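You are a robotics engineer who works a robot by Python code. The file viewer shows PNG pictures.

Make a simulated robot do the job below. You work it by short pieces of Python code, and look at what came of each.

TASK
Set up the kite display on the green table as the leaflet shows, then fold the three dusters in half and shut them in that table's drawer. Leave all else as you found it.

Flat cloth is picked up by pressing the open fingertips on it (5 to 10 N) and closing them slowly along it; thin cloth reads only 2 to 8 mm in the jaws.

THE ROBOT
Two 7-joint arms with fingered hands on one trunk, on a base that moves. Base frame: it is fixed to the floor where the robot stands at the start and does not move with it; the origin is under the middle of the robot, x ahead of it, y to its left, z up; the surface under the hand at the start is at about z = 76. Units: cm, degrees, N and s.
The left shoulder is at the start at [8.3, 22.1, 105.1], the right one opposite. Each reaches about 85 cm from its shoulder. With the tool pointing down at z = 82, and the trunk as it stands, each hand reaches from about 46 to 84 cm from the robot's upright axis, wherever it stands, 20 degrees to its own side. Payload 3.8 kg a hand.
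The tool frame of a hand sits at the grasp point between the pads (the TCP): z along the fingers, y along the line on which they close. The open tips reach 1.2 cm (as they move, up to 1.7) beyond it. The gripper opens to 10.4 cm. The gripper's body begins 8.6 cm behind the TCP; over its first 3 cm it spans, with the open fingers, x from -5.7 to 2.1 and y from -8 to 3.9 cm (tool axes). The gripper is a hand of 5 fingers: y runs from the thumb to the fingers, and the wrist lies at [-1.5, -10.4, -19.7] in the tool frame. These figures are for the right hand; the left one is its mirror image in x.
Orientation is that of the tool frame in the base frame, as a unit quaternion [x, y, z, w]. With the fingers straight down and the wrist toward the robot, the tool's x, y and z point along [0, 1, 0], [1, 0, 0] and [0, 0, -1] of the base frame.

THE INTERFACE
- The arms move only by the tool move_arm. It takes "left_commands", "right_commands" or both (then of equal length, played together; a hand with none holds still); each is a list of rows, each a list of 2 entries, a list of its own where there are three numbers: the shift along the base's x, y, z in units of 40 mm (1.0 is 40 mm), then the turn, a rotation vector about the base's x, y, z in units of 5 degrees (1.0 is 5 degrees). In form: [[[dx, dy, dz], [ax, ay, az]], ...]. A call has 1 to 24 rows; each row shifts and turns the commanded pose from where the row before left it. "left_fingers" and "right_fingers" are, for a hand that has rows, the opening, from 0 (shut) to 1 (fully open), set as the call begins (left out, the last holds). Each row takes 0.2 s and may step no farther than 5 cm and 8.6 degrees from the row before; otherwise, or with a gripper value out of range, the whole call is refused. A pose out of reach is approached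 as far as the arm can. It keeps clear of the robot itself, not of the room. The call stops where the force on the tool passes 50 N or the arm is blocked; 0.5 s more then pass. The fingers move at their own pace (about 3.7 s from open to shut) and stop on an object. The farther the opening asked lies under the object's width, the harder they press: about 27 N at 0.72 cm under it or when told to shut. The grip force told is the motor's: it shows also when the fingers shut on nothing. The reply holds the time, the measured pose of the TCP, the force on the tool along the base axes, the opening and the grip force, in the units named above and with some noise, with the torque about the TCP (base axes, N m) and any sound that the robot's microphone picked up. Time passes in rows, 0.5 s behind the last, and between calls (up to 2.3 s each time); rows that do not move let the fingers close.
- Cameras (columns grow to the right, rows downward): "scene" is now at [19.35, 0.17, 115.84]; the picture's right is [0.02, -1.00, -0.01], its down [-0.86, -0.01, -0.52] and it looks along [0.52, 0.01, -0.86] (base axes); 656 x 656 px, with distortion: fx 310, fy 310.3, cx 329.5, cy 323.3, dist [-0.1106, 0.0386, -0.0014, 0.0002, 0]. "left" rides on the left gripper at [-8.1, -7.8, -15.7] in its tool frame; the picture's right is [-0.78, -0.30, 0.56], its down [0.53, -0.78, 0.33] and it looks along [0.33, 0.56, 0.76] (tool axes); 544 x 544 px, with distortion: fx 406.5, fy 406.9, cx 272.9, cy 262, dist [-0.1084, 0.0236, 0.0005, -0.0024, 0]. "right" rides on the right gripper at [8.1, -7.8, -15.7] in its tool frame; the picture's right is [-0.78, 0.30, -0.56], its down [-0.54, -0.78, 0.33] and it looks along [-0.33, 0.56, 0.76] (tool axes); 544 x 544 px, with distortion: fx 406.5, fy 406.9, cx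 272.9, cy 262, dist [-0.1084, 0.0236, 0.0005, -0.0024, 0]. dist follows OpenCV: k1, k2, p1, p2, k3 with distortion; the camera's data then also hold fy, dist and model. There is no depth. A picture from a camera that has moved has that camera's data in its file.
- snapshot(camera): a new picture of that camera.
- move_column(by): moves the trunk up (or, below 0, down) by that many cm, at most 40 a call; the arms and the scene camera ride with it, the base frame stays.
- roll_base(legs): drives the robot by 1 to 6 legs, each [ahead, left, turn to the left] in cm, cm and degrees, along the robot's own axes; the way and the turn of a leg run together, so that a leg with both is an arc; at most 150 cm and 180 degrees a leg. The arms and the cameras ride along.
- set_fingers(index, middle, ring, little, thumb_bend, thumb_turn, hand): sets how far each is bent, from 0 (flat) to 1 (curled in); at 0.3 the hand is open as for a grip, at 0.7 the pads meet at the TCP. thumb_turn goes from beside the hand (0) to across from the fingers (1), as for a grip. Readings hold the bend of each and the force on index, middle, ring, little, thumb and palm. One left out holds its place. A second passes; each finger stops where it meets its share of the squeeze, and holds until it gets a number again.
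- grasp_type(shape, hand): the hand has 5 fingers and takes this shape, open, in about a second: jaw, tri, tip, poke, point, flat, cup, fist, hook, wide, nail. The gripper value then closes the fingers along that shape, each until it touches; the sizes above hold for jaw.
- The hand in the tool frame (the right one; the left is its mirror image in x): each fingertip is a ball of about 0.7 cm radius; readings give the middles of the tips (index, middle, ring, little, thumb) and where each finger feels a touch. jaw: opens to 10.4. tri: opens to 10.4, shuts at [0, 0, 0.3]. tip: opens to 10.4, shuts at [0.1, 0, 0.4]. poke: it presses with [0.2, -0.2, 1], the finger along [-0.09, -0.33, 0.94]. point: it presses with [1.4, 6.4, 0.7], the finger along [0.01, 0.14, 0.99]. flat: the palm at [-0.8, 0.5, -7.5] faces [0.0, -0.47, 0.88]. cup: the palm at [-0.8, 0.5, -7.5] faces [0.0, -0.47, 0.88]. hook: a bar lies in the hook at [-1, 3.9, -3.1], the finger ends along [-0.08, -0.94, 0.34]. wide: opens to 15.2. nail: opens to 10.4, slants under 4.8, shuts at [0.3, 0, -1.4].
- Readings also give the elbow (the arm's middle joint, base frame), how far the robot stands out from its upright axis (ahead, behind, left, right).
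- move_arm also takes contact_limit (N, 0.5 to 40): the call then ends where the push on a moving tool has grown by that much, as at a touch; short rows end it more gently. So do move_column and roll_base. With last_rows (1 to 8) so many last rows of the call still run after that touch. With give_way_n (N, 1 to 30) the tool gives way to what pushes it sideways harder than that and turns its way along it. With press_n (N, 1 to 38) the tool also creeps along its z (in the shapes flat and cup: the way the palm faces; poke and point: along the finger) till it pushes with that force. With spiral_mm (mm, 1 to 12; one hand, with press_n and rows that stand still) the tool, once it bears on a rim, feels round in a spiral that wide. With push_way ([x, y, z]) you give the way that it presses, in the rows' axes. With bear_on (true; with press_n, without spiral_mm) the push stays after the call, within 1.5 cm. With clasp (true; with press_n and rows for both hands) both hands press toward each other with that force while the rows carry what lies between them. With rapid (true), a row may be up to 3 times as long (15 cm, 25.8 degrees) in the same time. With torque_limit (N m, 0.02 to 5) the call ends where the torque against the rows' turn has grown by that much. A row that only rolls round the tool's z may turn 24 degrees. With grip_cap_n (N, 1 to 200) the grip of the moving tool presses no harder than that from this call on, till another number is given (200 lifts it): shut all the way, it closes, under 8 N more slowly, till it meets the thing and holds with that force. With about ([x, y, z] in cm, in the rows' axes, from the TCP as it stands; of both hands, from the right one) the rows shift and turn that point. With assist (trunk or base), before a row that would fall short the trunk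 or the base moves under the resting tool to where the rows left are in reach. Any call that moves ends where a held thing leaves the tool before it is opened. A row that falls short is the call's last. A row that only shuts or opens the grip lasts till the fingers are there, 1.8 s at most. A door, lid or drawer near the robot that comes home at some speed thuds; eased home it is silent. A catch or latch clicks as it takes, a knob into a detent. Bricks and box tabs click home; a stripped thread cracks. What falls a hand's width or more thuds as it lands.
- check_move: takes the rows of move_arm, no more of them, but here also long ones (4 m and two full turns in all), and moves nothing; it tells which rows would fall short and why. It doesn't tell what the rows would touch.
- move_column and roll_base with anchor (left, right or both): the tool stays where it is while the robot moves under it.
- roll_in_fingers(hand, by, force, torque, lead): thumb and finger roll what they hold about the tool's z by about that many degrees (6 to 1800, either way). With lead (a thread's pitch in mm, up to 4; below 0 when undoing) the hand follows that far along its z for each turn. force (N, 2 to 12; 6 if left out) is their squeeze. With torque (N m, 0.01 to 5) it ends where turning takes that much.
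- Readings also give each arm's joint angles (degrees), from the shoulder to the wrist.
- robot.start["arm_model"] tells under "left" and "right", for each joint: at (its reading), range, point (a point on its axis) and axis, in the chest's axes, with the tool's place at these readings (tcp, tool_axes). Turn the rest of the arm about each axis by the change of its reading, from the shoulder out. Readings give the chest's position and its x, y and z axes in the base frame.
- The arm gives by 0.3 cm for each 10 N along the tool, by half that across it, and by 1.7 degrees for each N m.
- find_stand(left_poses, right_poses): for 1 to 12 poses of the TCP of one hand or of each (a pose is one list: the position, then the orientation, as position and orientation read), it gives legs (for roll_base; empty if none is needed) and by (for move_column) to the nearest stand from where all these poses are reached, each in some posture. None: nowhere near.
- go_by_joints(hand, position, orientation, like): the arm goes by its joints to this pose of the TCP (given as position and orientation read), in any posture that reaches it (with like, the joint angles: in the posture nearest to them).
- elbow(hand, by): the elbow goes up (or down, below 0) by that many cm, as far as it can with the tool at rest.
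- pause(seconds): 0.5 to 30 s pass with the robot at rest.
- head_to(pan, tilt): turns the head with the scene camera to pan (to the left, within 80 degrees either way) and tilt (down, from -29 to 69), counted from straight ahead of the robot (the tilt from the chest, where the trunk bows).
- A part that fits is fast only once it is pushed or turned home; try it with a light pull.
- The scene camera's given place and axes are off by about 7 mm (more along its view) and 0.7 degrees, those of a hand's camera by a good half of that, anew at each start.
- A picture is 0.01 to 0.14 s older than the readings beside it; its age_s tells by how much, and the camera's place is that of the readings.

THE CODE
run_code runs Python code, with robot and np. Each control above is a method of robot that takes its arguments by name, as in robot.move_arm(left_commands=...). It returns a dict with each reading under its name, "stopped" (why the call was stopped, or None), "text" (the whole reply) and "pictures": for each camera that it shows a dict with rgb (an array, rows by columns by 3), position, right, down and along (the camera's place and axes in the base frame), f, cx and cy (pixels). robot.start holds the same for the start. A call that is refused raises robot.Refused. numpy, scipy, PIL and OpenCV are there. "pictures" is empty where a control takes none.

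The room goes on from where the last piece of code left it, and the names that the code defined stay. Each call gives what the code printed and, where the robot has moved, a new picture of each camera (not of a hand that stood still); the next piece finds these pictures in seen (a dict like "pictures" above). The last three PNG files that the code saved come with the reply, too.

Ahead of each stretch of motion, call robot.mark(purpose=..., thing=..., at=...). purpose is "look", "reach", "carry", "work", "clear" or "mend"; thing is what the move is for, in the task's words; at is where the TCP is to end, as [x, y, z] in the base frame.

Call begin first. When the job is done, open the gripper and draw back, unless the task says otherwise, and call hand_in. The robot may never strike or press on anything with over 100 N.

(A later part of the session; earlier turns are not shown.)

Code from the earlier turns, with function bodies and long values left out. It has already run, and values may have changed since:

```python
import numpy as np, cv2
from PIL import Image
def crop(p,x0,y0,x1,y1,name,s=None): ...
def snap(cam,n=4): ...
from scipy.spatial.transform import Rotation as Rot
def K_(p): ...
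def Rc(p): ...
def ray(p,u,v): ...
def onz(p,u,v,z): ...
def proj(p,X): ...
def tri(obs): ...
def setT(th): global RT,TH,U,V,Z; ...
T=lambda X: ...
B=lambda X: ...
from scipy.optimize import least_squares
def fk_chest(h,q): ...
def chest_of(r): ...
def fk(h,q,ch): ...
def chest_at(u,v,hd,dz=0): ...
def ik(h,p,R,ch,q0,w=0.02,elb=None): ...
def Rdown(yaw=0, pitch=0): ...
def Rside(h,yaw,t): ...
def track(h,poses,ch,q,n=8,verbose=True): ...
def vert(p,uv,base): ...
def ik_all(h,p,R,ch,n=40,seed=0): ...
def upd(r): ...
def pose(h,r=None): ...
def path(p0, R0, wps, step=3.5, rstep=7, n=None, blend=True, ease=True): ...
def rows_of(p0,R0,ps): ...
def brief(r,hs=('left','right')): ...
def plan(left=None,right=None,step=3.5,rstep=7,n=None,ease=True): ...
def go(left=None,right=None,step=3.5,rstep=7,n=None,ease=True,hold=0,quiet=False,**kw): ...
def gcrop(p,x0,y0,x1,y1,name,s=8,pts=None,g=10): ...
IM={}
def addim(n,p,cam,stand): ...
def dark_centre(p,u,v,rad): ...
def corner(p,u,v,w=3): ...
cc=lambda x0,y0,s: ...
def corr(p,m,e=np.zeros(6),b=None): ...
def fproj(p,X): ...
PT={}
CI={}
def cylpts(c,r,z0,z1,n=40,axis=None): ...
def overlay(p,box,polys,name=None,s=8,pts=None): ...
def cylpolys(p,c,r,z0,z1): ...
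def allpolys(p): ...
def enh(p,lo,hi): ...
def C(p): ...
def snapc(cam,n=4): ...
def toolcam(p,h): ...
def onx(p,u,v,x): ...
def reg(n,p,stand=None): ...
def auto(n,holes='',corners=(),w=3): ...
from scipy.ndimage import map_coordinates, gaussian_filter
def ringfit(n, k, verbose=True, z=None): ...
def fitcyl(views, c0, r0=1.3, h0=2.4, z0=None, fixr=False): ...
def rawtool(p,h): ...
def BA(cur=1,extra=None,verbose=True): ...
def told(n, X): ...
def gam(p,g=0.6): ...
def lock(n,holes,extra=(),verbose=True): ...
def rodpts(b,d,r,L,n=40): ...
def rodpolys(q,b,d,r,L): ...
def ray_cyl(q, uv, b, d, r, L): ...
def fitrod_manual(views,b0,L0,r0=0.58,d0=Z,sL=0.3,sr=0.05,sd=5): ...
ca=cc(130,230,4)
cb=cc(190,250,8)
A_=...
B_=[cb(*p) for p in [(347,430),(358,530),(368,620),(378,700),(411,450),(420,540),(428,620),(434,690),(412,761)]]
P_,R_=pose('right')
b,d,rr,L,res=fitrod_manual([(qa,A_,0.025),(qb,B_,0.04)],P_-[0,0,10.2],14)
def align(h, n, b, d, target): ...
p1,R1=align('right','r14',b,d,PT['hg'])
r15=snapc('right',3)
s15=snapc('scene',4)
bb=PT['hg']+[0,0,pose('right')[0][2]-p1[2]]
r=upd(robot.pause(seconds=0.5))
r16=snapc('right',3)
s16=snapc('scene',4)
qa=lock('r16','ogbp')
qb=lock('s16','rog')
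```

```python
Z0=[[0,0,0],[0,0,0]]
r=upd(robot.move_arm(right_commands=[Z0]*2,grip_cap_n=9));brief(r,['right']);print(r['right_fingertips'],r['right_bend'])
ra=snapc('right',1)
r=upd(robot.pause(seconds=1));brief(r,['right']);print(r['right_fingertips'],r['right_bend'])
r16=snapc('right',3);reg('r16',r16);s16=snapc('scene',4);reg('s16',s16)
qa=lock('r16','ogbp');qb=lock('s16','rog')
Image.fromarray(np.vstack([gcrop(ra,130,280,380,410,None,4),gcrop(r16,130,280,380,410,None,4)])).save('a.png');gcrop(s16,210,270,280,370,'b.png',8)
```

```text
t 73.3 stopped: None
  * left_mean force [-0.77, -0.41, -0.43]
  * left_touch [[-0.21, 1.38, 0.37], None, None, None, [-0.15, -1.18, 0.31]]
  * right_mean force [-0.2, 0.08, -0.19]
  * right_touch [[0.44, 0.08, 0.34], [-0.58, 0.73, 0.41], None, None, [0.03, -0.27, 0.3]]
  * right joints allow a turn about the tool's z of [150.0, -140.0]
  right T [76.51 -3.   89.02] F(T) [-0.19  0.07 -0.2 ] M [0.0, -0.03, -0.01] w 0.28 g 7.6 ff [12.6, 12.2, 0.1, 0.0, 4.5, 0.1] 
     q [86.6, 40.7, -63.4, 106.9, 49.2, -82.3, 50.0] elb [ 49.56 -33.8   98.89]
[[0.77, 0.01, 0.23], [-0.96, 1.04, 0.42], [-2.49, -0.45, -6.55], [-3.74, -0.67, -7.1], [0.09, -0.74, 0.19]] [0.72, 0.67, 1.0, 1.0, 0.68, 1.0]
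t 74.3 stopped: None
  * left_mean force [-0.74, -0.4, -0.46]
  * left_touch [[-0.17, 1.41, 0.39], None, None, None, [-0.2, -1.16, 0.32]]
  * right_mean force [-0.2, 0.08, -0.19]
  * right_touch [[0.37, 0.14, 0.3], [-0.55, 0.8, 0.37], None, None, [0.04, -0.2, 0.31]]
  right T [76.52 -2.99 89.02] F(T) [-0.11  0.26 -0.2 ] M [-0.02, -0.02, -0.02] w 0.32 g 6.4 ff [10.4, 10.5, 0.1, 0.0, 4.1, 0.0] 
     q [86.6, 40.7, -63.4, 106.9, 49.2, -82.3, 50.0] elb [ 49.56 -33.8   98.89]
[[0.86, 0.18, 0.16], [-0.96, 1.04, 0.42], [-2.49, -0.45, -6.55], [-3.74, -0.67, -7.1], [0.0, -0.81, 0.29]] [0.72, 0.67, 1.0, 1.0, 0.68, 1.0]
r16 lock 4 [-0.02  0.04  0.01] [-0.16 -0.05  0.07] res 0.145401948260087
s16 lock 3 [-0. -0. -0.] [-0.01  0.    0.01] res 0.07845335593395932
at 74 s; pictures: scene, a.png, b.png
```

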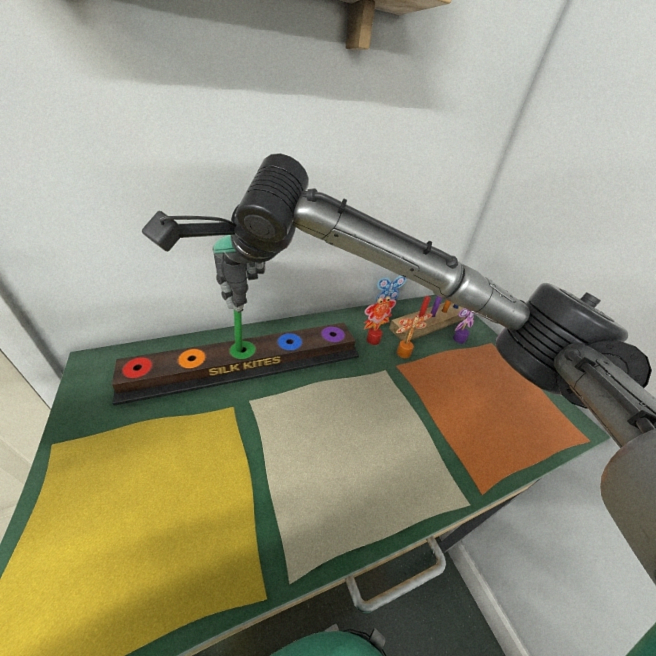

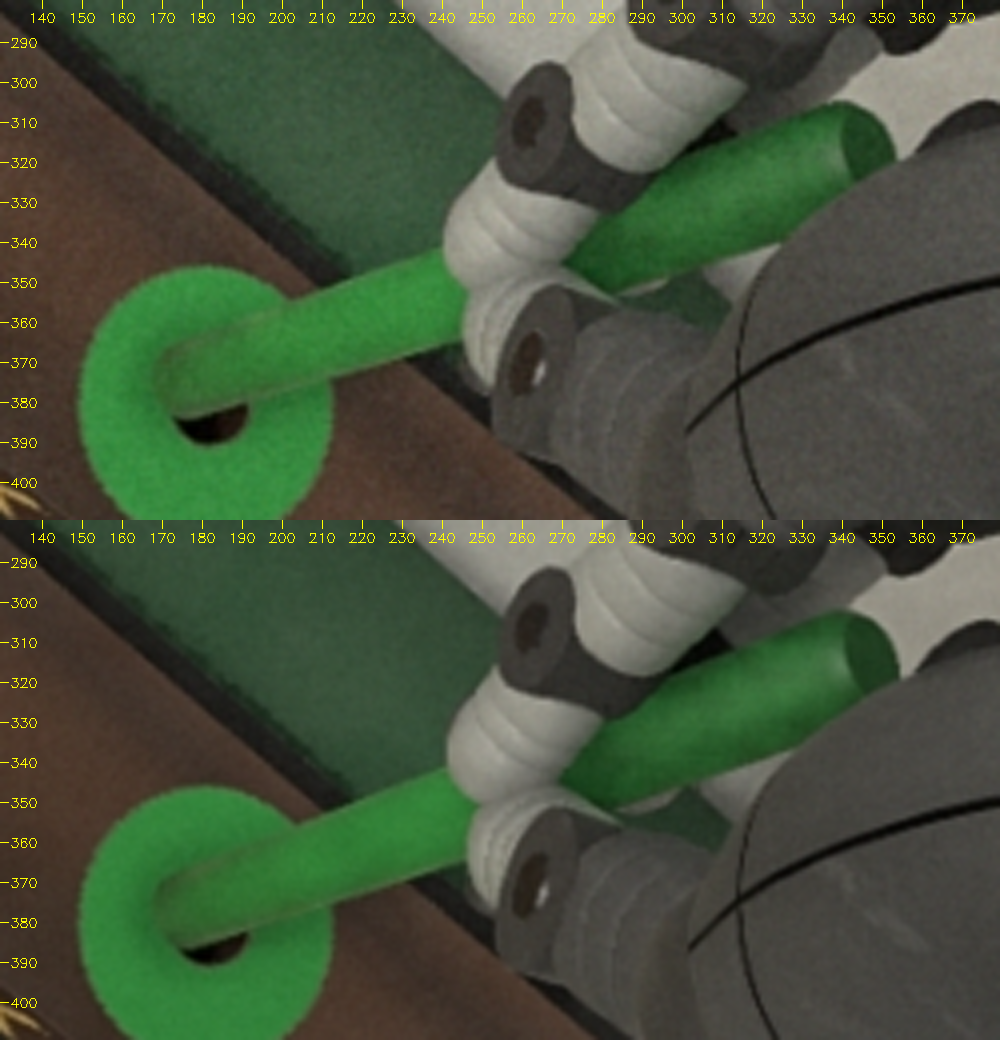

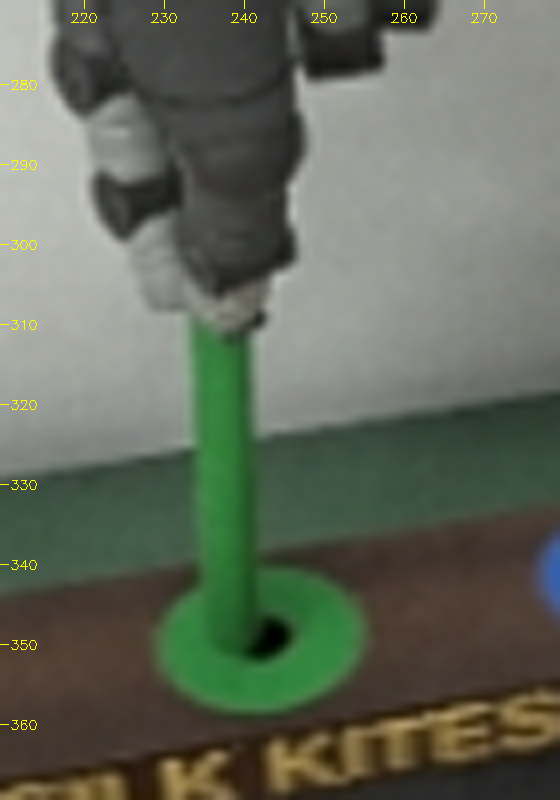

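```python
def chroma(im):
    im=im.astype(float)+4;return im/im.sum(-1,keepdims=True)
def samp(im,uv): return np.stack([map_coordinates(im[...,c],uv[...,::-1].reshape(-1,2).T,order=1,mode='nearest') for c in range(3)],-1).reshape(*uv.shape[:-1],3)
REF={'g':[50,135,55],'r':[185,45,40],'o':[215,115,35],'b':[40,85,185],'p':[110,55,150]}
def rod_edges(q,k,b,d,r,svals,rng):
    im=q['rgb'].astype(float);ref=chroma(np.array(REF[k]));out=[]
    for s in svals:
        X=b+d*s;w=X-q['position'];w/=np.linalg.norm(w);e1=np.cross(w,d);e1/=np.linalg.norm(e1)
        ts=np.linspace(-r-rng,r+rng,int((2*r+2*rng)/0.02)+1);uv=fproj(q,X+ts[:,None]*e1);c=samp(im,uv)
        like=np.exp(-(np.linalg.norm(chroma(c)-ref,axis=1)/0.12)**2)
        n=int(round(2*r/0.02));cs=np.convolve(like-0.5,np.ones(n),'valid');i0=int(np.argmax(cs))
        if cs[i0]<0.12*n: continue
        for side,i in((-1,i0),(1,i0+n-1)):
            px=np.linalg.norm(uv[1]-uv[0]);m=int(2.2/px)+1
            if i-m<0 or i+m>=len(ts): continue
            cin,cout=c[i-side*m],c[i+side*m]
            if np.linalg.norm(chroma(cin)-ref)>0.13 or np.linalg.norm(chroma(cout)-chroma(cin))<0.09: continue
            # blend fraction in colour, free of brightness where possible
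            seg=c[i-m:i+m+1];dv=cout-cin;a=np.clip((seg-cin)@dv/(dv@dv),0,1)
            t=ts[i-side*m]+side*((1-a).sum()-0.5)*0.02
            out.append((s,side,fproj(q,X+t*e1)[0]))
    return out
def fitrod(k,names,h='right',Lb=9.5,r0=0.58,show=True,b0=None,d0=None,top=0):
    P_,R_=pose(h,IM[names[0]]['p']['st']);qa=CI[names[0]];Pt=P_+(P_-told(names[0],P_))
    d=-R_[:,2] if d0 is None else d0;b=Pt-d*Lb if b0 is None else b0;zb=b[2];r=r0
    for it,rng in enumerate([1.0,0.6,0.45]):
        E=[]
        for n in names:
            q=CI[n];sc=IM[n]['cam']=='scene'
            sv=np.arange(0.7,Lb-(2.3 if sc else 2.6),0.25)
            for s,side,uv in rod_edges(q,k,b,d,r,sv,rng):
                o,w=ray(q,*uv);E.append((o,w,side,0.035 if sc else 0.025,n,uv))
        def f(x):
            bb=np.array([x[0],x[1],zb]);dd=np.array([x[2],x[3],1.]);dd/=np.linalg.norm(dd);res=[]
            for o,w,side,sg,n,uv in E:
                e1=np.cross(w,dd);e1/=np.linalg.norm(e1);res.append(((o-bb)@e1*side-x[4+(IM[n]['cam']=='scene')])/sg)
            pin=R_.T@(bb+dd*Lb-Pt)
            return np.r_[res,(x[4:6]-r0)/0.02,(pin[:2]-[0,0.1])/0.2]
        s=least_squares(f,[b[0],b[1],d[0]/d[2],d[1]/d[2],r0,r0],loss='cauchy',f_scale=1.5);x=s.x
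        b=np.array([x[0],x[1],zb]);d=np.array([x[2],x[3],1.]);d/=np.linalg.norm(d)
    print('rod',k,'foot-hole',T(b-PT['h'+k]),'tilt',np.degrees(T(d))[:2],'r',x[4:6],'n',[sum(e[4]==n for e in E) for n in names],'med',np.median(np.abs(s.fun)).round(2),'pinch',R_.T@(b+d*Lb-Pt))
    if show:
        ims=[]
        for n in names:
            q=CI[n];c=fproj(q,b+d*Lb*0.4)[0];sc=IM[n]['cam']=='scene';hw,s_=(40,8) if sc else (80,4)
            x0,y0=int(c[0]-hw),int(c[1]-hw);im=overlay(q,(x0,y0,x0+2*hw,y0+2*hw),rodpolys(q,b,d,r0,Lb)[:1],None,s_)
            for e in E:
                if e[4]==n: cv2.circle(im,tuple(np.round((e[5]-[x0,y0]+.5)*s_-.5).astype(int).tolist()),2,(255,0,255),-1)
            ims.append(im)
        Image.fromarray(np.hstack(ims)).save('a.png')
    return b,d
b,d=fitrod('g',['r16','s16'],Lb=9.47)
```

```text
rod g foot-hole [-0.36  0.63  0.54] tilt [ 5.03 -3.91] r [0.59 0.58] n [25, 47] med 0.38 pinch [-0.09  0.3   0.06]
at 74 s; pictures: a.png
```

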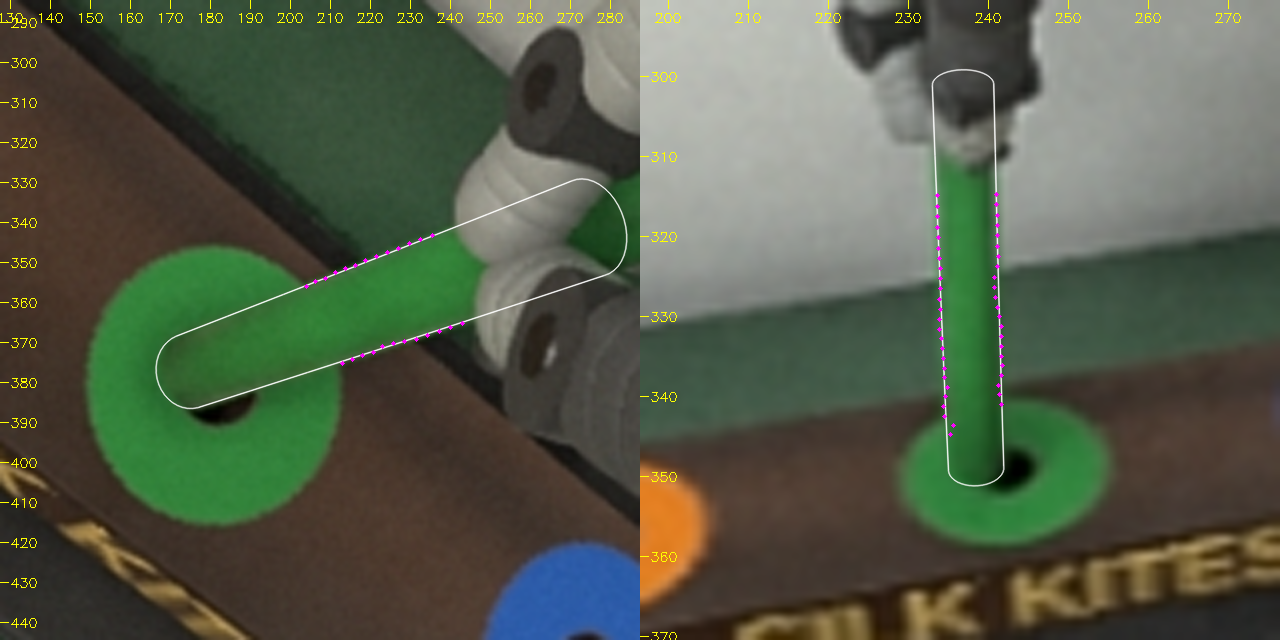

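```python
p1,R1=align('right','r16',b,d,PT['hg'])
r=go(right=[(p1+[0,0,0.45],R1)],n=4);print(r['right_fingertips'])
cnt=[17]
def look(holesR,holesS,cam='right',nr=2,ns=4):
    cnt[0]+=1;a=f'{cam[0]}{cnt[0]}';s=f's{cnt[0]}'
    reg(a,snapc(cam,nr));reg(s,snapc('scene',ns));lock(a,holesR);lock(s,holesS);return [a,s]
nm=look('ogbp','rog')
b,d=fitrod('g',nm,Lb=9.47,d0=Z)
```

```text
t 75.4 stopped: None
  * left_touch [[-0.2, 1.32, 0.43], None, None, None, [-0.16, -1.21, 0.29]]
  * right_touch [[0.4, 0.22, 0.35], [-0.63, 0.74, 0.41], None, None, [0.08, -0.19, 0.34]]
  * right joints allow a turn about the tool's z of [140.0, -200.0]
  right T [76.09 -3.02 88.89] F(T) [-0.15  0.17 -0.3 ] M [0.0, -0.03, -0.02] w 0.32 g 6.8 ff [10.3, 10.4, 0.0, 0.0, 4.2, 0.1] 
     q [86.6, 41.0, -65.9, 111.0, 42.5, -83.6, 52.0] elb [ 49.43 -33.87  98.81]
[[0.86, 0.18, 0.16], [-0.96, 1.04, 0.42], [-2.49, -0.45, -6.55], [-3.74, -0.67, -7.1], [0.0, -0.81, 0.29]]
r18 lock 4 [-0.    0.03  0.03] [-0.18 -0.06  0.02] res 0.1611371864692899
s18 lock 3 [-0.01  0.   -0.  ] [-0.01  0.01  0.01] res 0.09281888580085253
rod g foot-hole [ 0.06 -0.05  0.42] tilt [-0.12  0.17] r [0.59 0.58] n [34, 45] med 0.45 pinch [-0.06  0.3   0.04]
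at 75 s; pictures: scene, right, a.png
```

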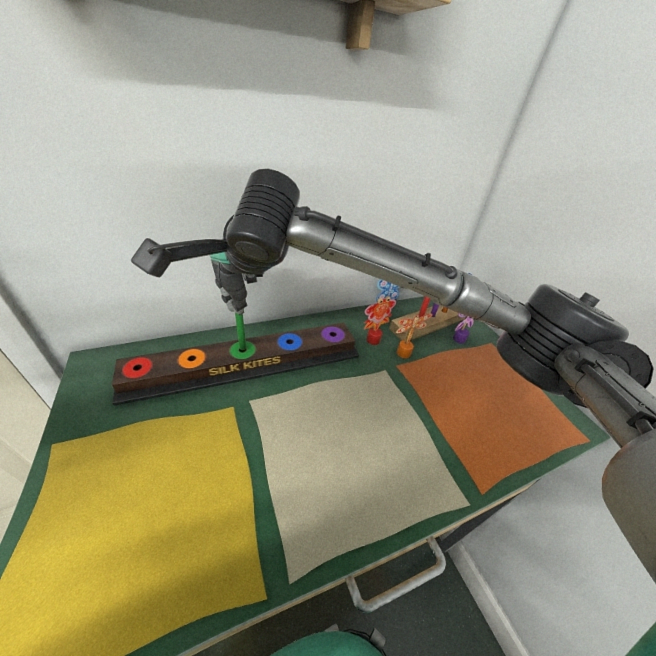

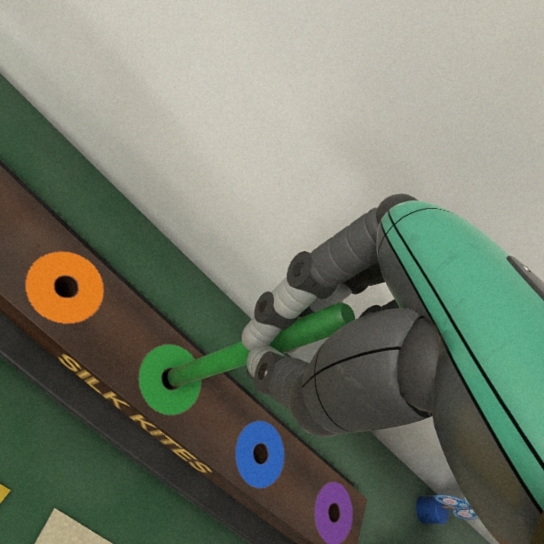

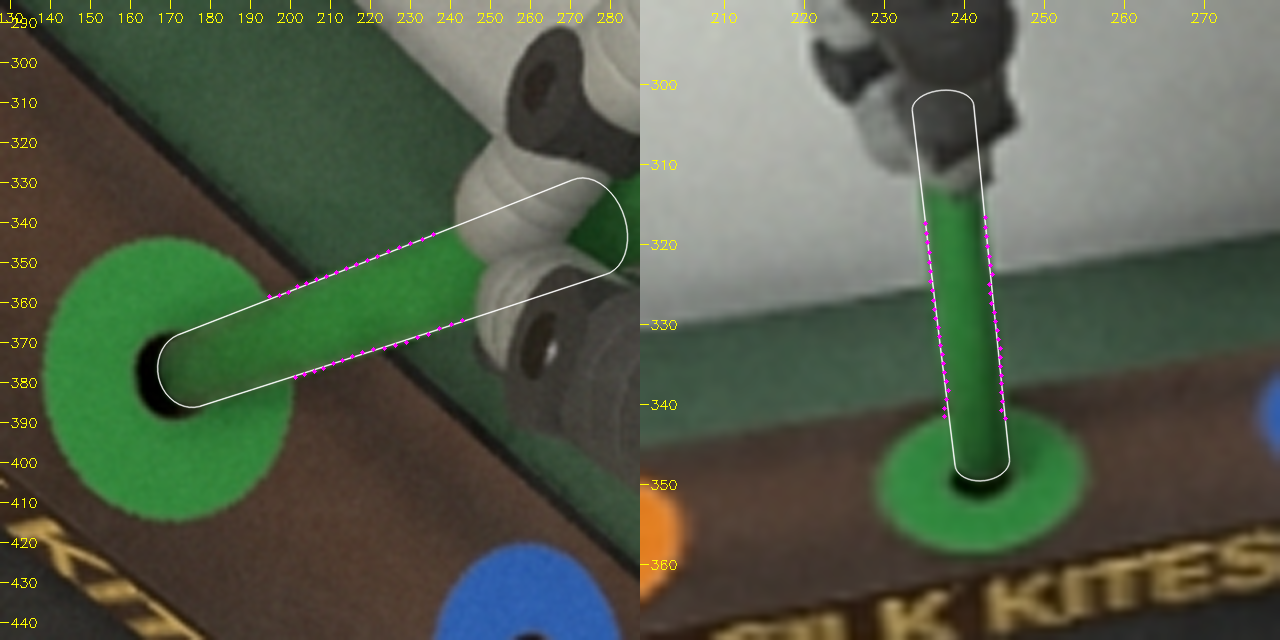

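```python
P_,R_=pose('right');dxy=PT['hg']-b;dxy[2]=0;z_rim=P_[2]-(b[2]-PT['hg'][2])
r=go(right=[(P_+dxy-[0,0,0.3],R_),(P_+dxy-[0,0,3.4],R_)],step=0.35,ease=False,contact_limit=5)
print('depth',z_rim-pose('right')[0][2],r['right_fingertips'])
```

```text
t 77.9 stopped: stopped in row 10 (right hand): the force on the tool changed by as much as was asked; the commanded pose now lies on the row's line, as far along as the tool got
  * left_touch [[-0.09, 1.28, 0.34], None, None, None, [-0.23, -1.26, 0.31]]
  * right_touch [[0.42, 0.1, 0.24], [-0.57, 0.67, 0.49], None, None, [0.25, -0.18, 0.25]]
  * right joints allow a turn about the tool's z of [130.0, -200.0]
  * stopped in row 10 (right hand) the force on the tool changed by as much as was asked; the commanded pose now lies on the row's line, as far along as the tool got
  right T [76.02 -2.96 86.32] F(T) [-0.39  0.37 -0.1 ] M [-0.01, -0.06, -0.04] w 0.42 g 8.6 ff [12.3, 12.3, 0.0, 0.0, 5.7, 0.0] 
     q [84.8, 41.6, -68.2, 111.2, 40.1, -81.1, 53.6] elb [ 49.1  -34.16  98.09]
depth 2.151546243486095 [[0.76, 0.24, 0.27], [-1.0, 0.93, 0.36], [-2.49, -0.45, -6.55], [-3.74, -0.67, -7.1], [0.18, -0.8, 0.07]]
at 78 s; pictures: scene, right
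```

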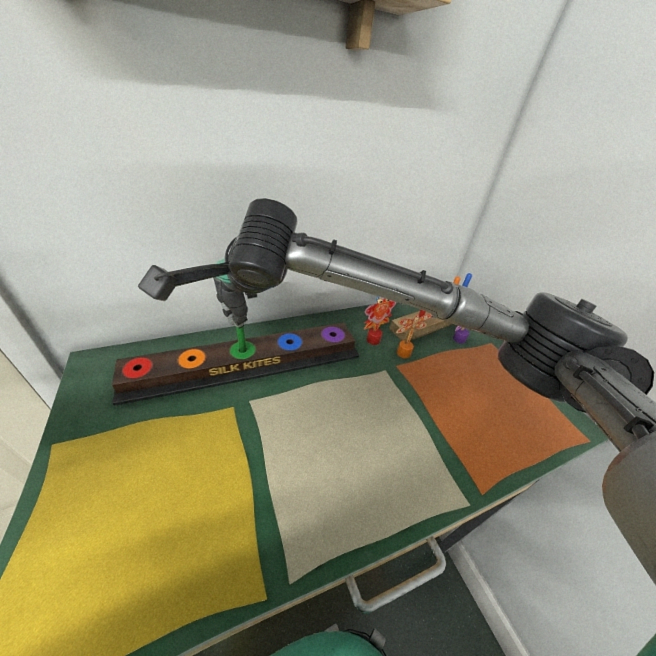

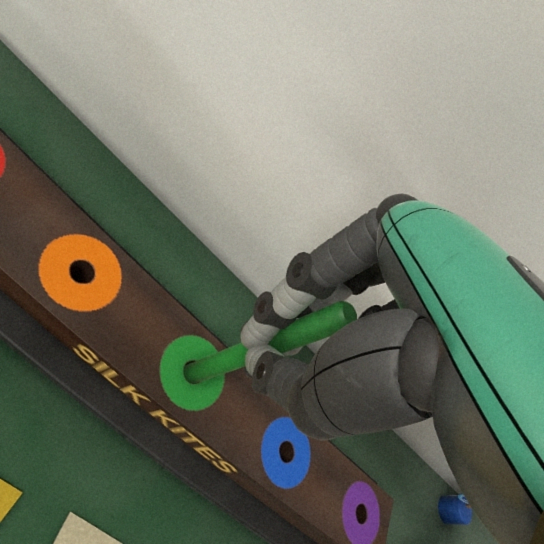

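```python
r=upd(robot.move_arm(right_commands=[Z0]*5,press_n=15,push_way=[0,0,-1]));brief(r,['right']);print('depth',z_rim-pose('right')[0][2],r['right_fingertips'])
p=snapc('right',2);gcrop(p,130,280,380,430,'a.png',4)
```

```text
t 79.3 stopped: None
  * left_mean force [-0.44, -0.14, -0.15]
  * left_touch [[-0.15, 1.33, 0.41], None, None, None, [-0.13, -1.25, 0.35]]
  * right_mean force [-0.13, 0.26, 4.74]
  * right_touch [[0.38, -0.13, 0.31], [-0.57, 0.66, 0.34], None, None, [0.1, -0.36, 0.28]]
  * right joints allow a turn about the tool's z of [130.0, -200.0]
  right T [76.01 -2.91 85.01] F(T) [0.02 0.32 4.3 ] M [-0.01, -0.04, -0.01] w 0.22 g 9.1 ff [4.6, 9.3, 0.0, 0.0, 9.1, 0.1] 
     q [83.3, 41.8, -68.8, 111.2, 38.4, -79.7, 54.2] elb [ 48.76 -34.23  97.5 ]
depth 3.461546243486083 [[0.83, 0.09, 0.29], [-0.76, 0.96, 0.41], [-2.49, -0.45, -6.55], [-3.74, -0.67, -7.1], [0.15, -0.88, 0.16]]
at 79 s; pictures: scene, right, a.png
```

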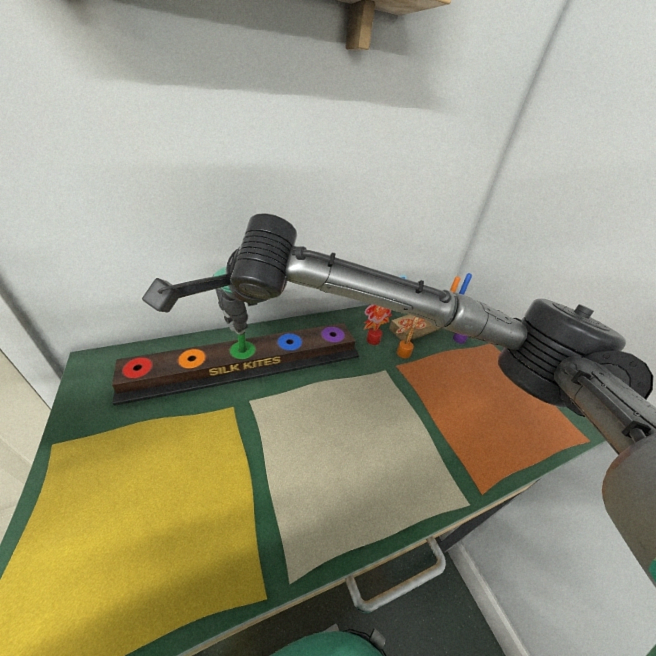

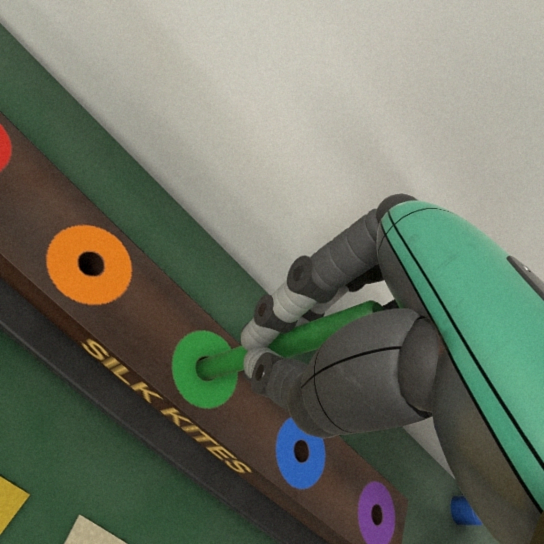

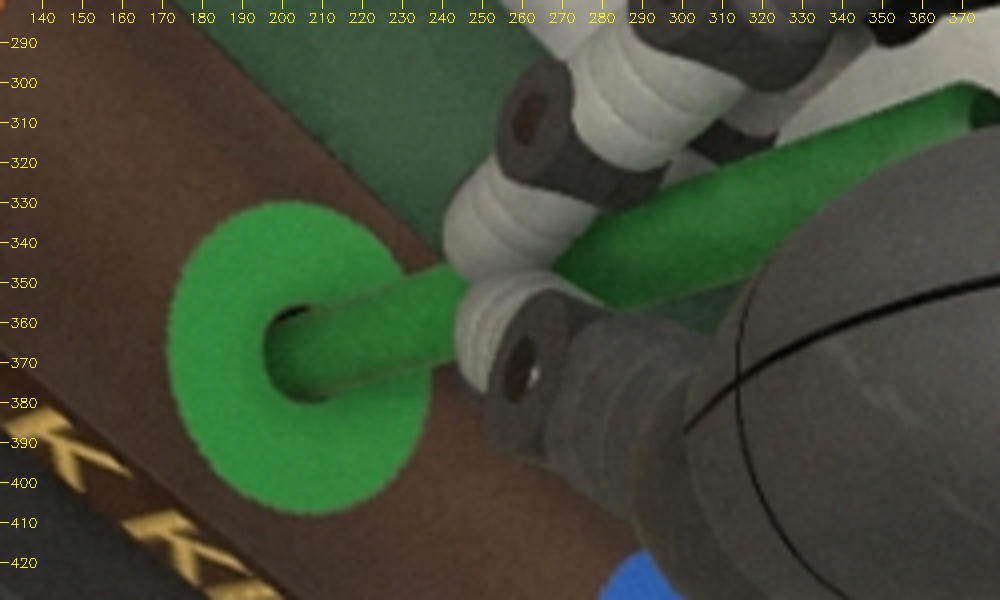

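```python
P_,R_=pose('right')
pa=snapc('right',2)
r=go(right=[(P_+[0,0,0.9],R_)],step=0.15,ease=False,contact_limit=7.5)
print('rose',pose('right')[0][2]-P_[2])
pb=snapc('right',2)
Image.fromarray(np.vstack([gcrop(pa,150,280,400,410,None,4),gcrop(pb,150,280,400,410,None,4)])).save('a.png')
```

```text
t 80.9 stopped: None
  * left_touch [[-0.11, 1.3, 0.33], None, None, None, [-0.09, -1.3, 0.31]]
  * right_touch [[0.42, 0.07, 0.27], [-0.59, 0.69, 0.42], None, None, [0.06, -0.34, 0.31]]
  * right joints allow a turn about the tool's z of [130.0, -200.0]
  right T [76.01 -2.99 85.58] F(T) [-0.02  0.22 -0.3 ] M [-0.04, -0.04, -0.04] w 0.26 g 8.6 ff [3.9, 8.5, 0.0, 0.0, 8.1, 0.0] 
     q [83.7, 41.8, -68.3, 111.3, 39.0, -80.3, 53.9] elb [ 48.84 -34.29  97.6 ]
rose 0.5699999999999932
at 81 s; pictures: scene, right, a.png
```

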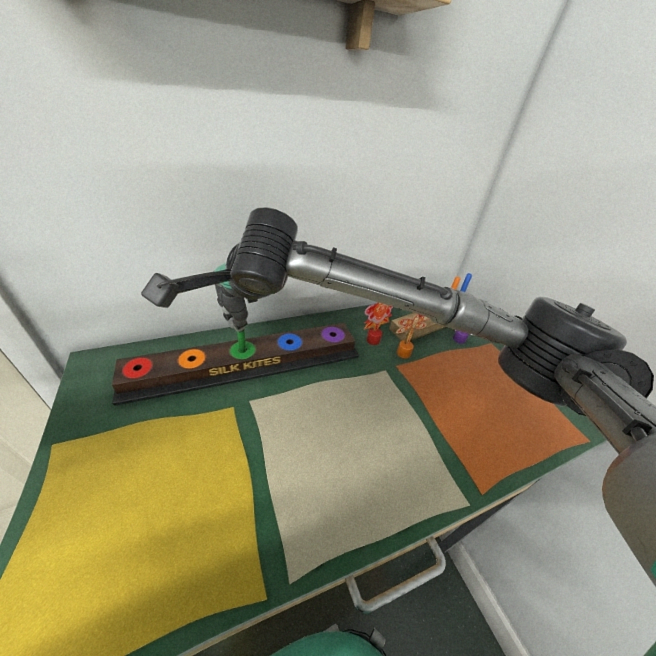

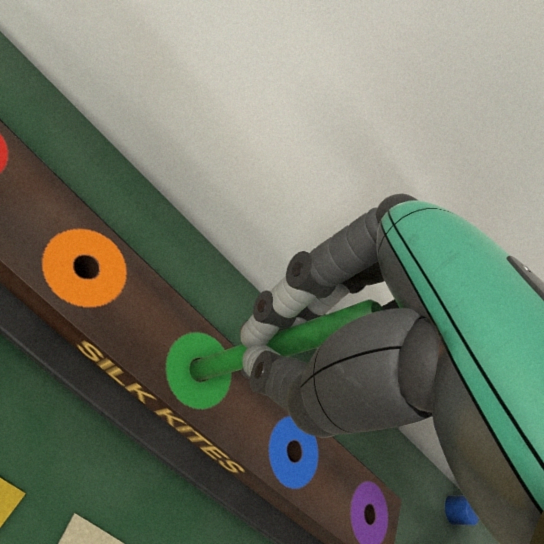

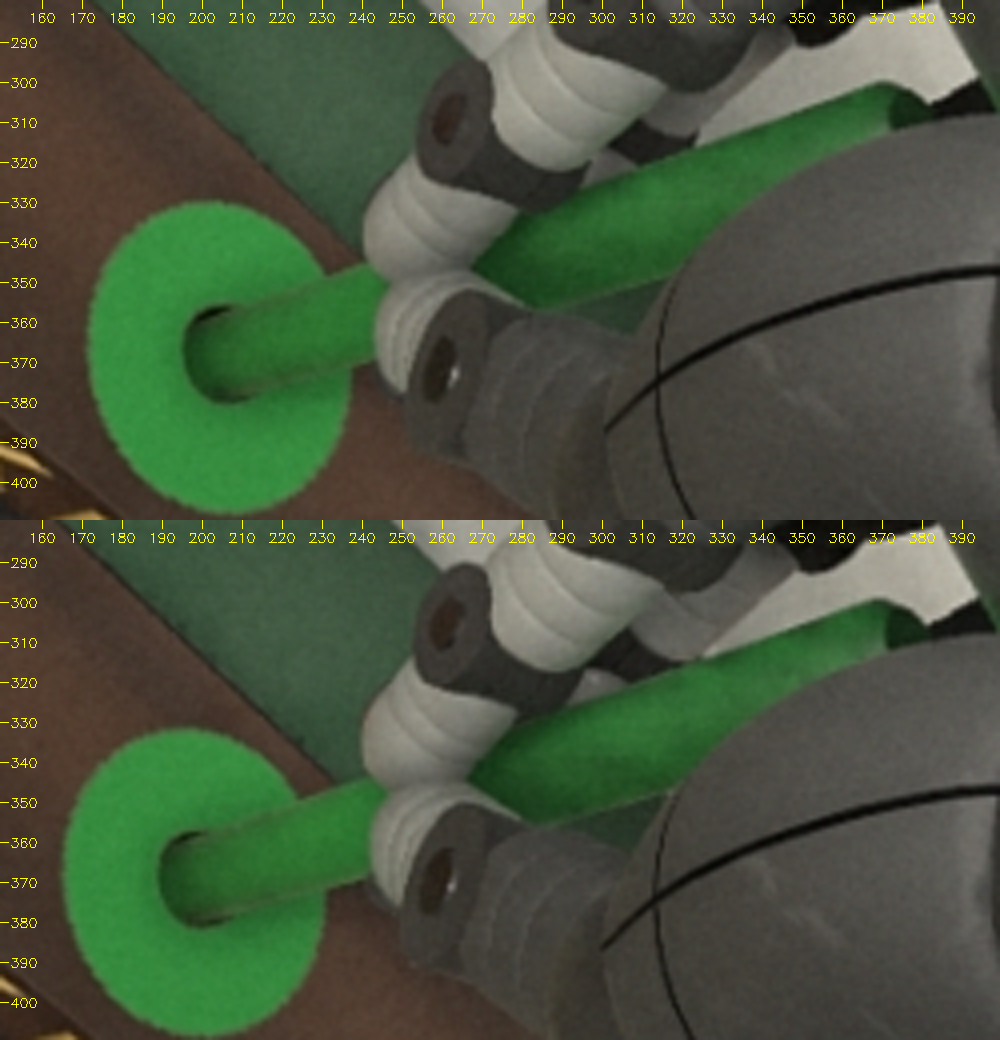

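```python
robot.mark(purpose="mend",thing="green rod",at=(pose('right')[0]-[0,0,0.8]).tolist())
P_,R_=pose('right')
r=upd(robot.move_arm(right_commands=[[[0,0,-0.125/4],[0,0,0]]]*4+[Z0]*4,grip_cap_n=30));brief(r,['right']);print(r['right_fingertips'])
r=upd(robot.move_arm(right_commands=[[[0,0,-0.15/4],[0,0,0]]]*5+[Z0]*2));brief(r,['right']);print(r['right_fingertips'])
pb=snapc('right',2);gcrop(pb,150,280,400,410,'a.png',4)
```

```text
t 83.0 stopped: None
  * left_mean force [-0.43, -0.14, -0.44]
  * left_touch [[-0.04, 1.26, 0.43], None, None, None, [-0.07, -1.31, 0.28]]
  * right_mean force [0.27, -0.12, 0.15]
  * right_touch [[0.37, 1.01, -1.12], [-0.83, 2.61, -5.0], None, None, None]
  * right joints allow a turn about the tool's z of [130.0, -200.0]
  right T [75.98 -2.93 85.11] F(T) [-1.13  0.12 -0.3 ] M [-0.01, 0.05, 0.0] w 0.05 g 20.3 ff [0.6, 2.1, 0.0, 0.0, 0.0, 0.1] 
     q [83.2, 41.8, -68.5, 111.3, 38.4, -79.9, 54.1] elb [ 48.75 -34.25  97.4 ]
[[1.07, 0.14, 0.37], [-1.22, -0.13, -0.09], [-2.49, -0.45, -6.55], [-3.74, -0.67, -7.1], [0.22, -0.17, 0.01]]
t 84.5 stopped: None
  * left_mean force [-0.32, -0.28, 0.12]
  * left_touch [[-0.07, 1.29, 0.38], None, None, None, [-0.14, -1.22, 0.25]]
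  * right_mean force [-2.11, -6.52, 11.43]
  * right_touch [[0.48, 1.74, -3.94], [-0.48, 1.4, -1.0], None, None, [0.1, 0.28, 0.03]]
  * right joints allow a turn about the tool's z of [130.0, -200.0]
  right T [75.87 -3.21 85.07] F(T) [-4.43 -5.24 12.  ] M [-0.36, -0.05, -0.1] w 0.0 g 27.0 ff [25.1, 35.8, 0.0, 0.0, 29.4, 0.0] 
     q [83.0, 41.8, -68.6, 111.4, 37.8, -80.2, 54.0] elb [ 48.75 -34.25  97.4 ]
[[0.96, 0.07, 0.36], [-1.0, -0.32, -0.03], [-2.49, -0.45, -6.55], [-3.74, -0.67, -7.1], [0.13, 0.02, 0.02]]
at 85 s; pictures: scene, right, a.png
```

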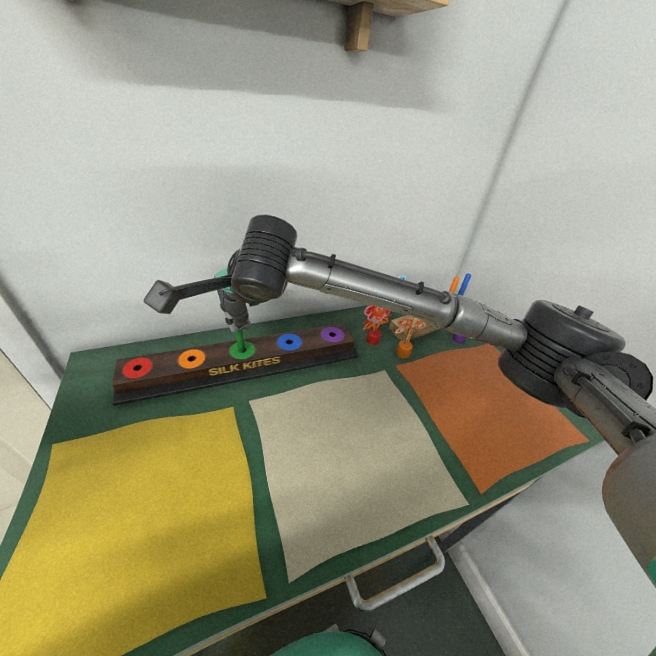

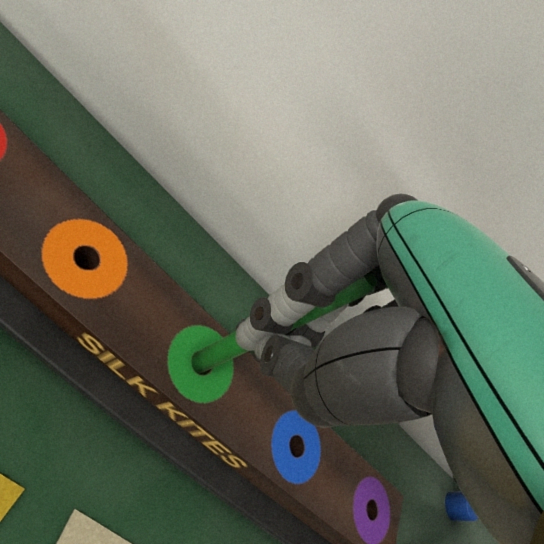

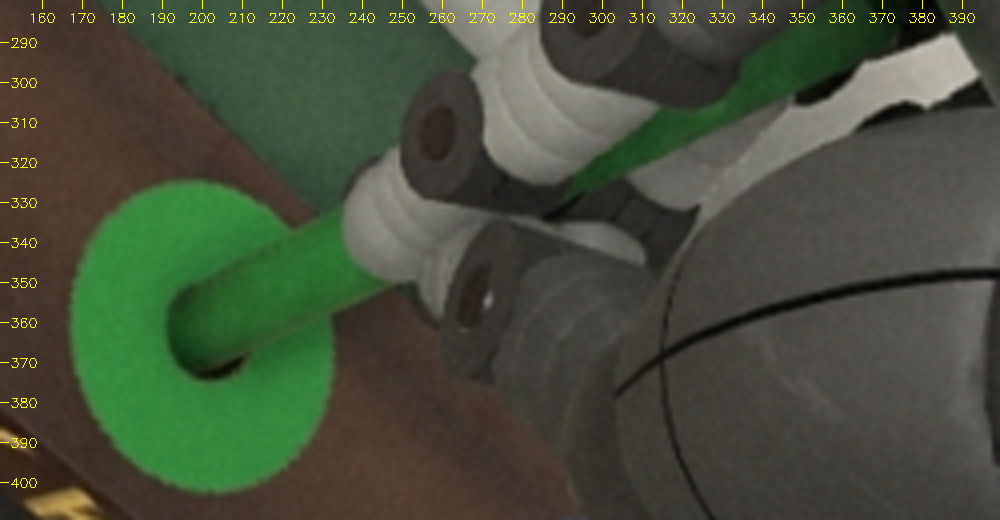

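```python
r=upd(robot.move_arm(right_commands=[[[0,0,0.3/4],[0,0,0]]]*2+[Z0]*4,right_fingers=0.3,grip_cap_n=8));brief(r,['right']);print(r['right_fingertips'])
nm=look('ogbp','ro')
for n in nm:
    for k in 'rogbp':
        try: ringfit(C(IM[n]['p']),k)
        except Exception as e: print(e)
qa,qb=CI[nm[0]],CI[nm[1]];bb=PT['hg']-[0,0,2.15]
overlay(qa,(150,260,420,430),rodpolys(qa,bb,Z,0.58,13.8),'a.png',4);overlay(qb,(210,270,280,370),rodpolys(qb,bb,Z,0.58,13.8),'b.png',8)
```

```text
t 86.2 stopped: None
  * left_mean force [-0.15, -0.11, -0.19]
  * left_touch [[-0.05, 1.4, 0.35], None, None, None, [-0.08, -1.33, 0.38]]
  * right_mean force [-2.17, -1.73, 0.44]
  * right joints allow a turn about the tool's z of [130.0, -200.0]
  right T [75.99 -2.97 85.01] F(T) [-0.41  0.05 -0.2 ] M [0.0, -0.05, -0.01] w 3.56 g 0.0 ff [0.0, 0.0, 0.0, 0.0, 0.1, 0.0] 
     q [82.9, 41.8, -68.3, 111.3, 38.2, -79.8, 54.0] elb [ 48.74 -34.24  97.31]
[[0.8, 2.72, 0.43], [-0.8, 2.67, 0.35], [-2.47, -0.69, -5.65], [-3.69, -0.81, -6.43], [-0.02, -2.37, 0.29]]
r19 lock 4 [-0.39  0.09 -0.  ] [-0.37 -0.    0.06] res 0.7010518709972757
s19 lock 2 [-0.05  0.   -0.04] [-0.05  0.3   0.02] res 0.23225144995922165
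ring r not found
ring o 72 r 2.204 off [0.46 0.02 0.  ] rms 0.008
ring g 64 r 2.156 off [0.43 0.02 0.  ] rms 0.011
ring b 31 r 2.114 off [0.33 0.07 0.  ] rms 0.007
ring p 64 r 2.102 off [0.36 0.17 0.  ] rms 0.012
ring r 38 r 2.17 off [0.54 0.01 0.  ] rms 0.011
ring o 24 r 2.16 off [0.51 0.   0.  ] rms 0.011
ring g 50 r 2.046 off [ 0.49 -0.01  0.  ] rms 0.008
ring b not found
ring p not found
at 86 s; pictures: scene, right, a.png, b.png
```

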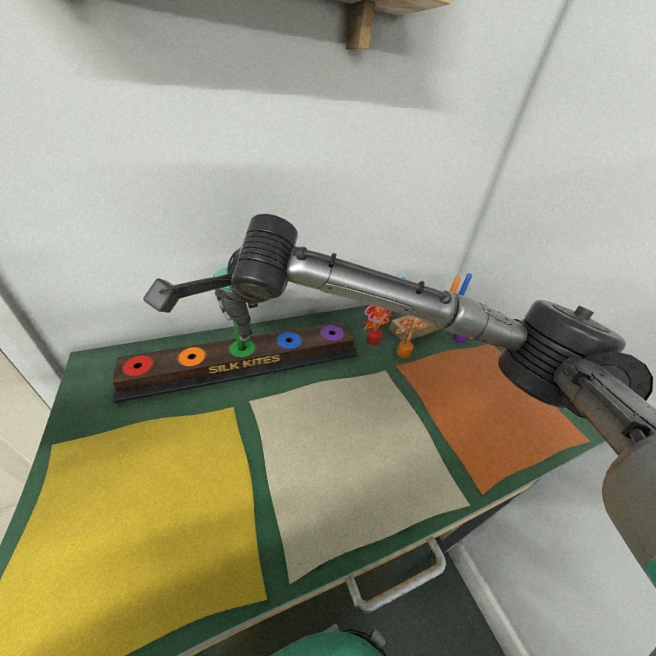

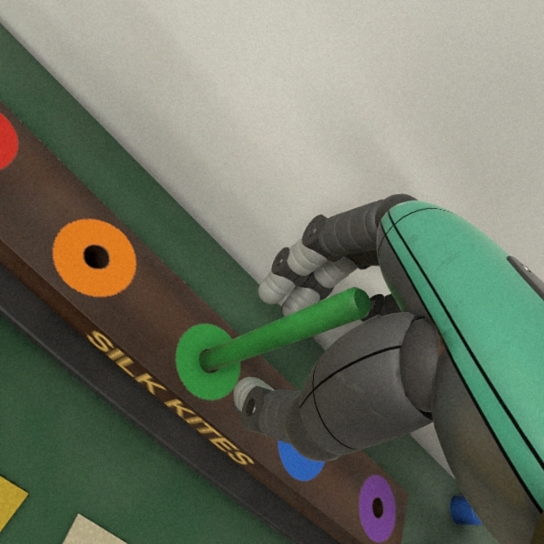

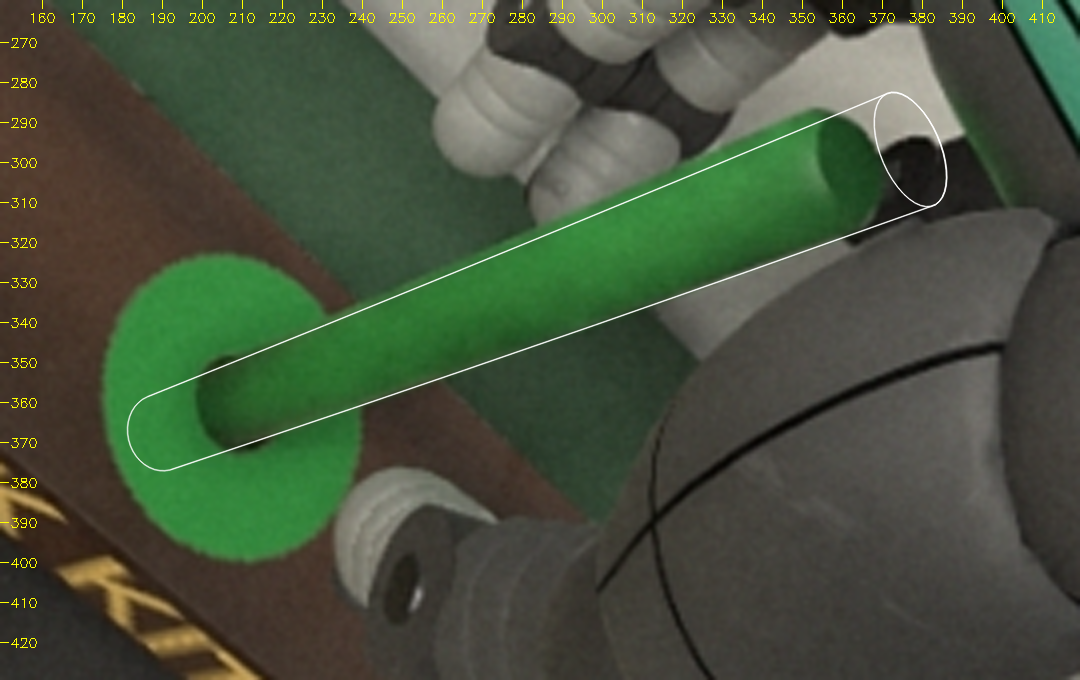

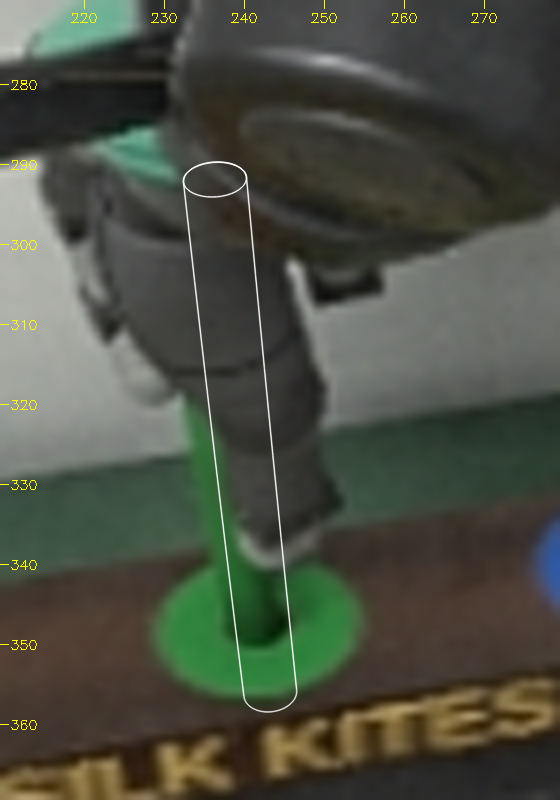

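```python
H0={k:PT['h'+k].copy() for k in 'rogbp'}
for k,du in zip('rogbp',[0.54,0.51,0.48,0.44,0.41]): PT['h'+k]=H0[k]+B([du,0,0])
qa=lock(nm[0],'ogbp');qb=lock(nm[1],'ro')
ca=cc(150,260,4);cb=cc(210,270,8)
A_=[ca(*p) for p in [(340,311),(450,262),(600,201),(720,149),(805,110),(845,116),(875,152),(882,195),(850,232),(750,270),(600,324),(450,377),(370,403)]]
B_=[cb(*p) for p in [(187,420),(200,500),(212,560),(224,620),(284,600)]]
b,d,rr,L,res=fitrod_manual([(qa,A_,0.025),(qb,B_,0.04)],PT['hg']-[0,0,2.15],13.8,sL=0.02,sr=0.01)
print('bottom-hole',T(b-PT['hg']),'tilt',np.degrees(T(d))[:2],rr,L,'top',T(b+d*L),res.round(1))
overlay(qa,(150,260,420,430),rodpolys(qa,b,d,rr,L),'a.png',4)
```

```text
r19 lock 4 [0.04 0.08 0.01] [-0.21 -0.08 -0.08] res 0.6607619202823116
s19 lock 2 [-0. -0. -0.] [-0.01  0.01 -0.  ] res 0.026915949294277652
bottom-hole [ 0.02 -0.02 -2.23] tilt [-3.87  2.73] 0.6033388290985924 13.800000000012481 top [75.92 -2.36 90.58] [ 0.7  1.4 -0.3 -0.4  0.2 -0.5  0.5 -0.  -0.7  0.   0.4  0.8  0.1 -0.4
  0.6  0.4  0.2  2.8  2.3  0.  -0.9  0.2]
at 86 s; pictures: a.png
```

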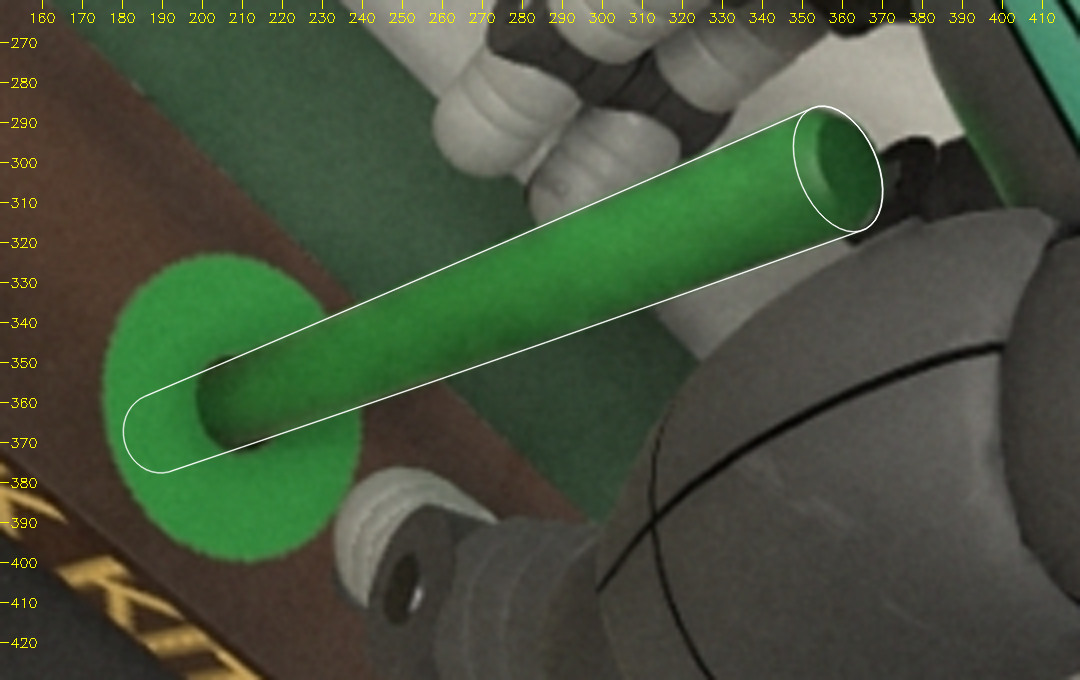

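```python
top=told(nm[0],b+d*L);P_,R_=pose('right')
robot.mark(purpose="mend",thing="green rod",at=(top+[0,0,1]).tolist())
r=go(right=[(np.r_[(P_[:2]+top[:2])/2,89],R_),(top+[0,0,2.2],Rdown(12))],step=1.6,quiet=True)
r=upd(robot.move_arm(right_commands=[Z0],right_fingers=0.0,grip_cap_n=12));brief(r,['right']);print(r['right_fingertips'])
nm=look('ogbp','ro');qa,qb=CI[nm[0]],CI[nm[1]]
P_,R_=pose('right');tips=P_+np.array(r['right_fingertips'])[[0,1,4]]@R_.T
overlay(qa,(150,260,420,430),rodpolys(qa,b,d,rr,L),'a.png',4,pts=tips);overlay(qb,(210,260,280,370),rodpolys(qb,b,d,rr,L),'b.png',8,pts=tips)
```

```text
t 89.6 stopped: None
  * left_mean force [0.14, -0.13, 0.09]
  * left_touch [[-0.05, 1.26, 0.39], None, None, None, [-0.13, -1.35, 0.33]]
  * right_mean force [-0.25, 0.04, -0.28]
  * right joints allow a turn about the tool's z of [130.0, -130.0]
  right T [75.86 -2.38 92.68] F(T) [-0.28  0.11 -0.3 ] M [0.0, -0.05, -0.02] w 0.0 g 2.5 ff [0.0, 0.0, 0.0, 0.0, 0.0, 0.0] 
     q [90.9, 37.7, -61.5, 104.0, 54.8, -88.1, 48.0] elb [ 50.6  -32.52 100.71]
[[0.88, 0.17, 0.43], [-0.92, 0.28, 0.4], [-2.52, -0.71, -5.65], [-3.68, -0.69, -6.45], [0.0, -0.38, 0.22]]
r20 lock 4 [-0.05  0.01  0.03] [-0.11 -0.02 -0.  ] res 0.1337726927811218
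s20 lock 2 [-0. -0.  0.] [-0. -0. -0.] res 0.050600689157846546
at 90 s; pictures: scene, right, a.png, b.png
```

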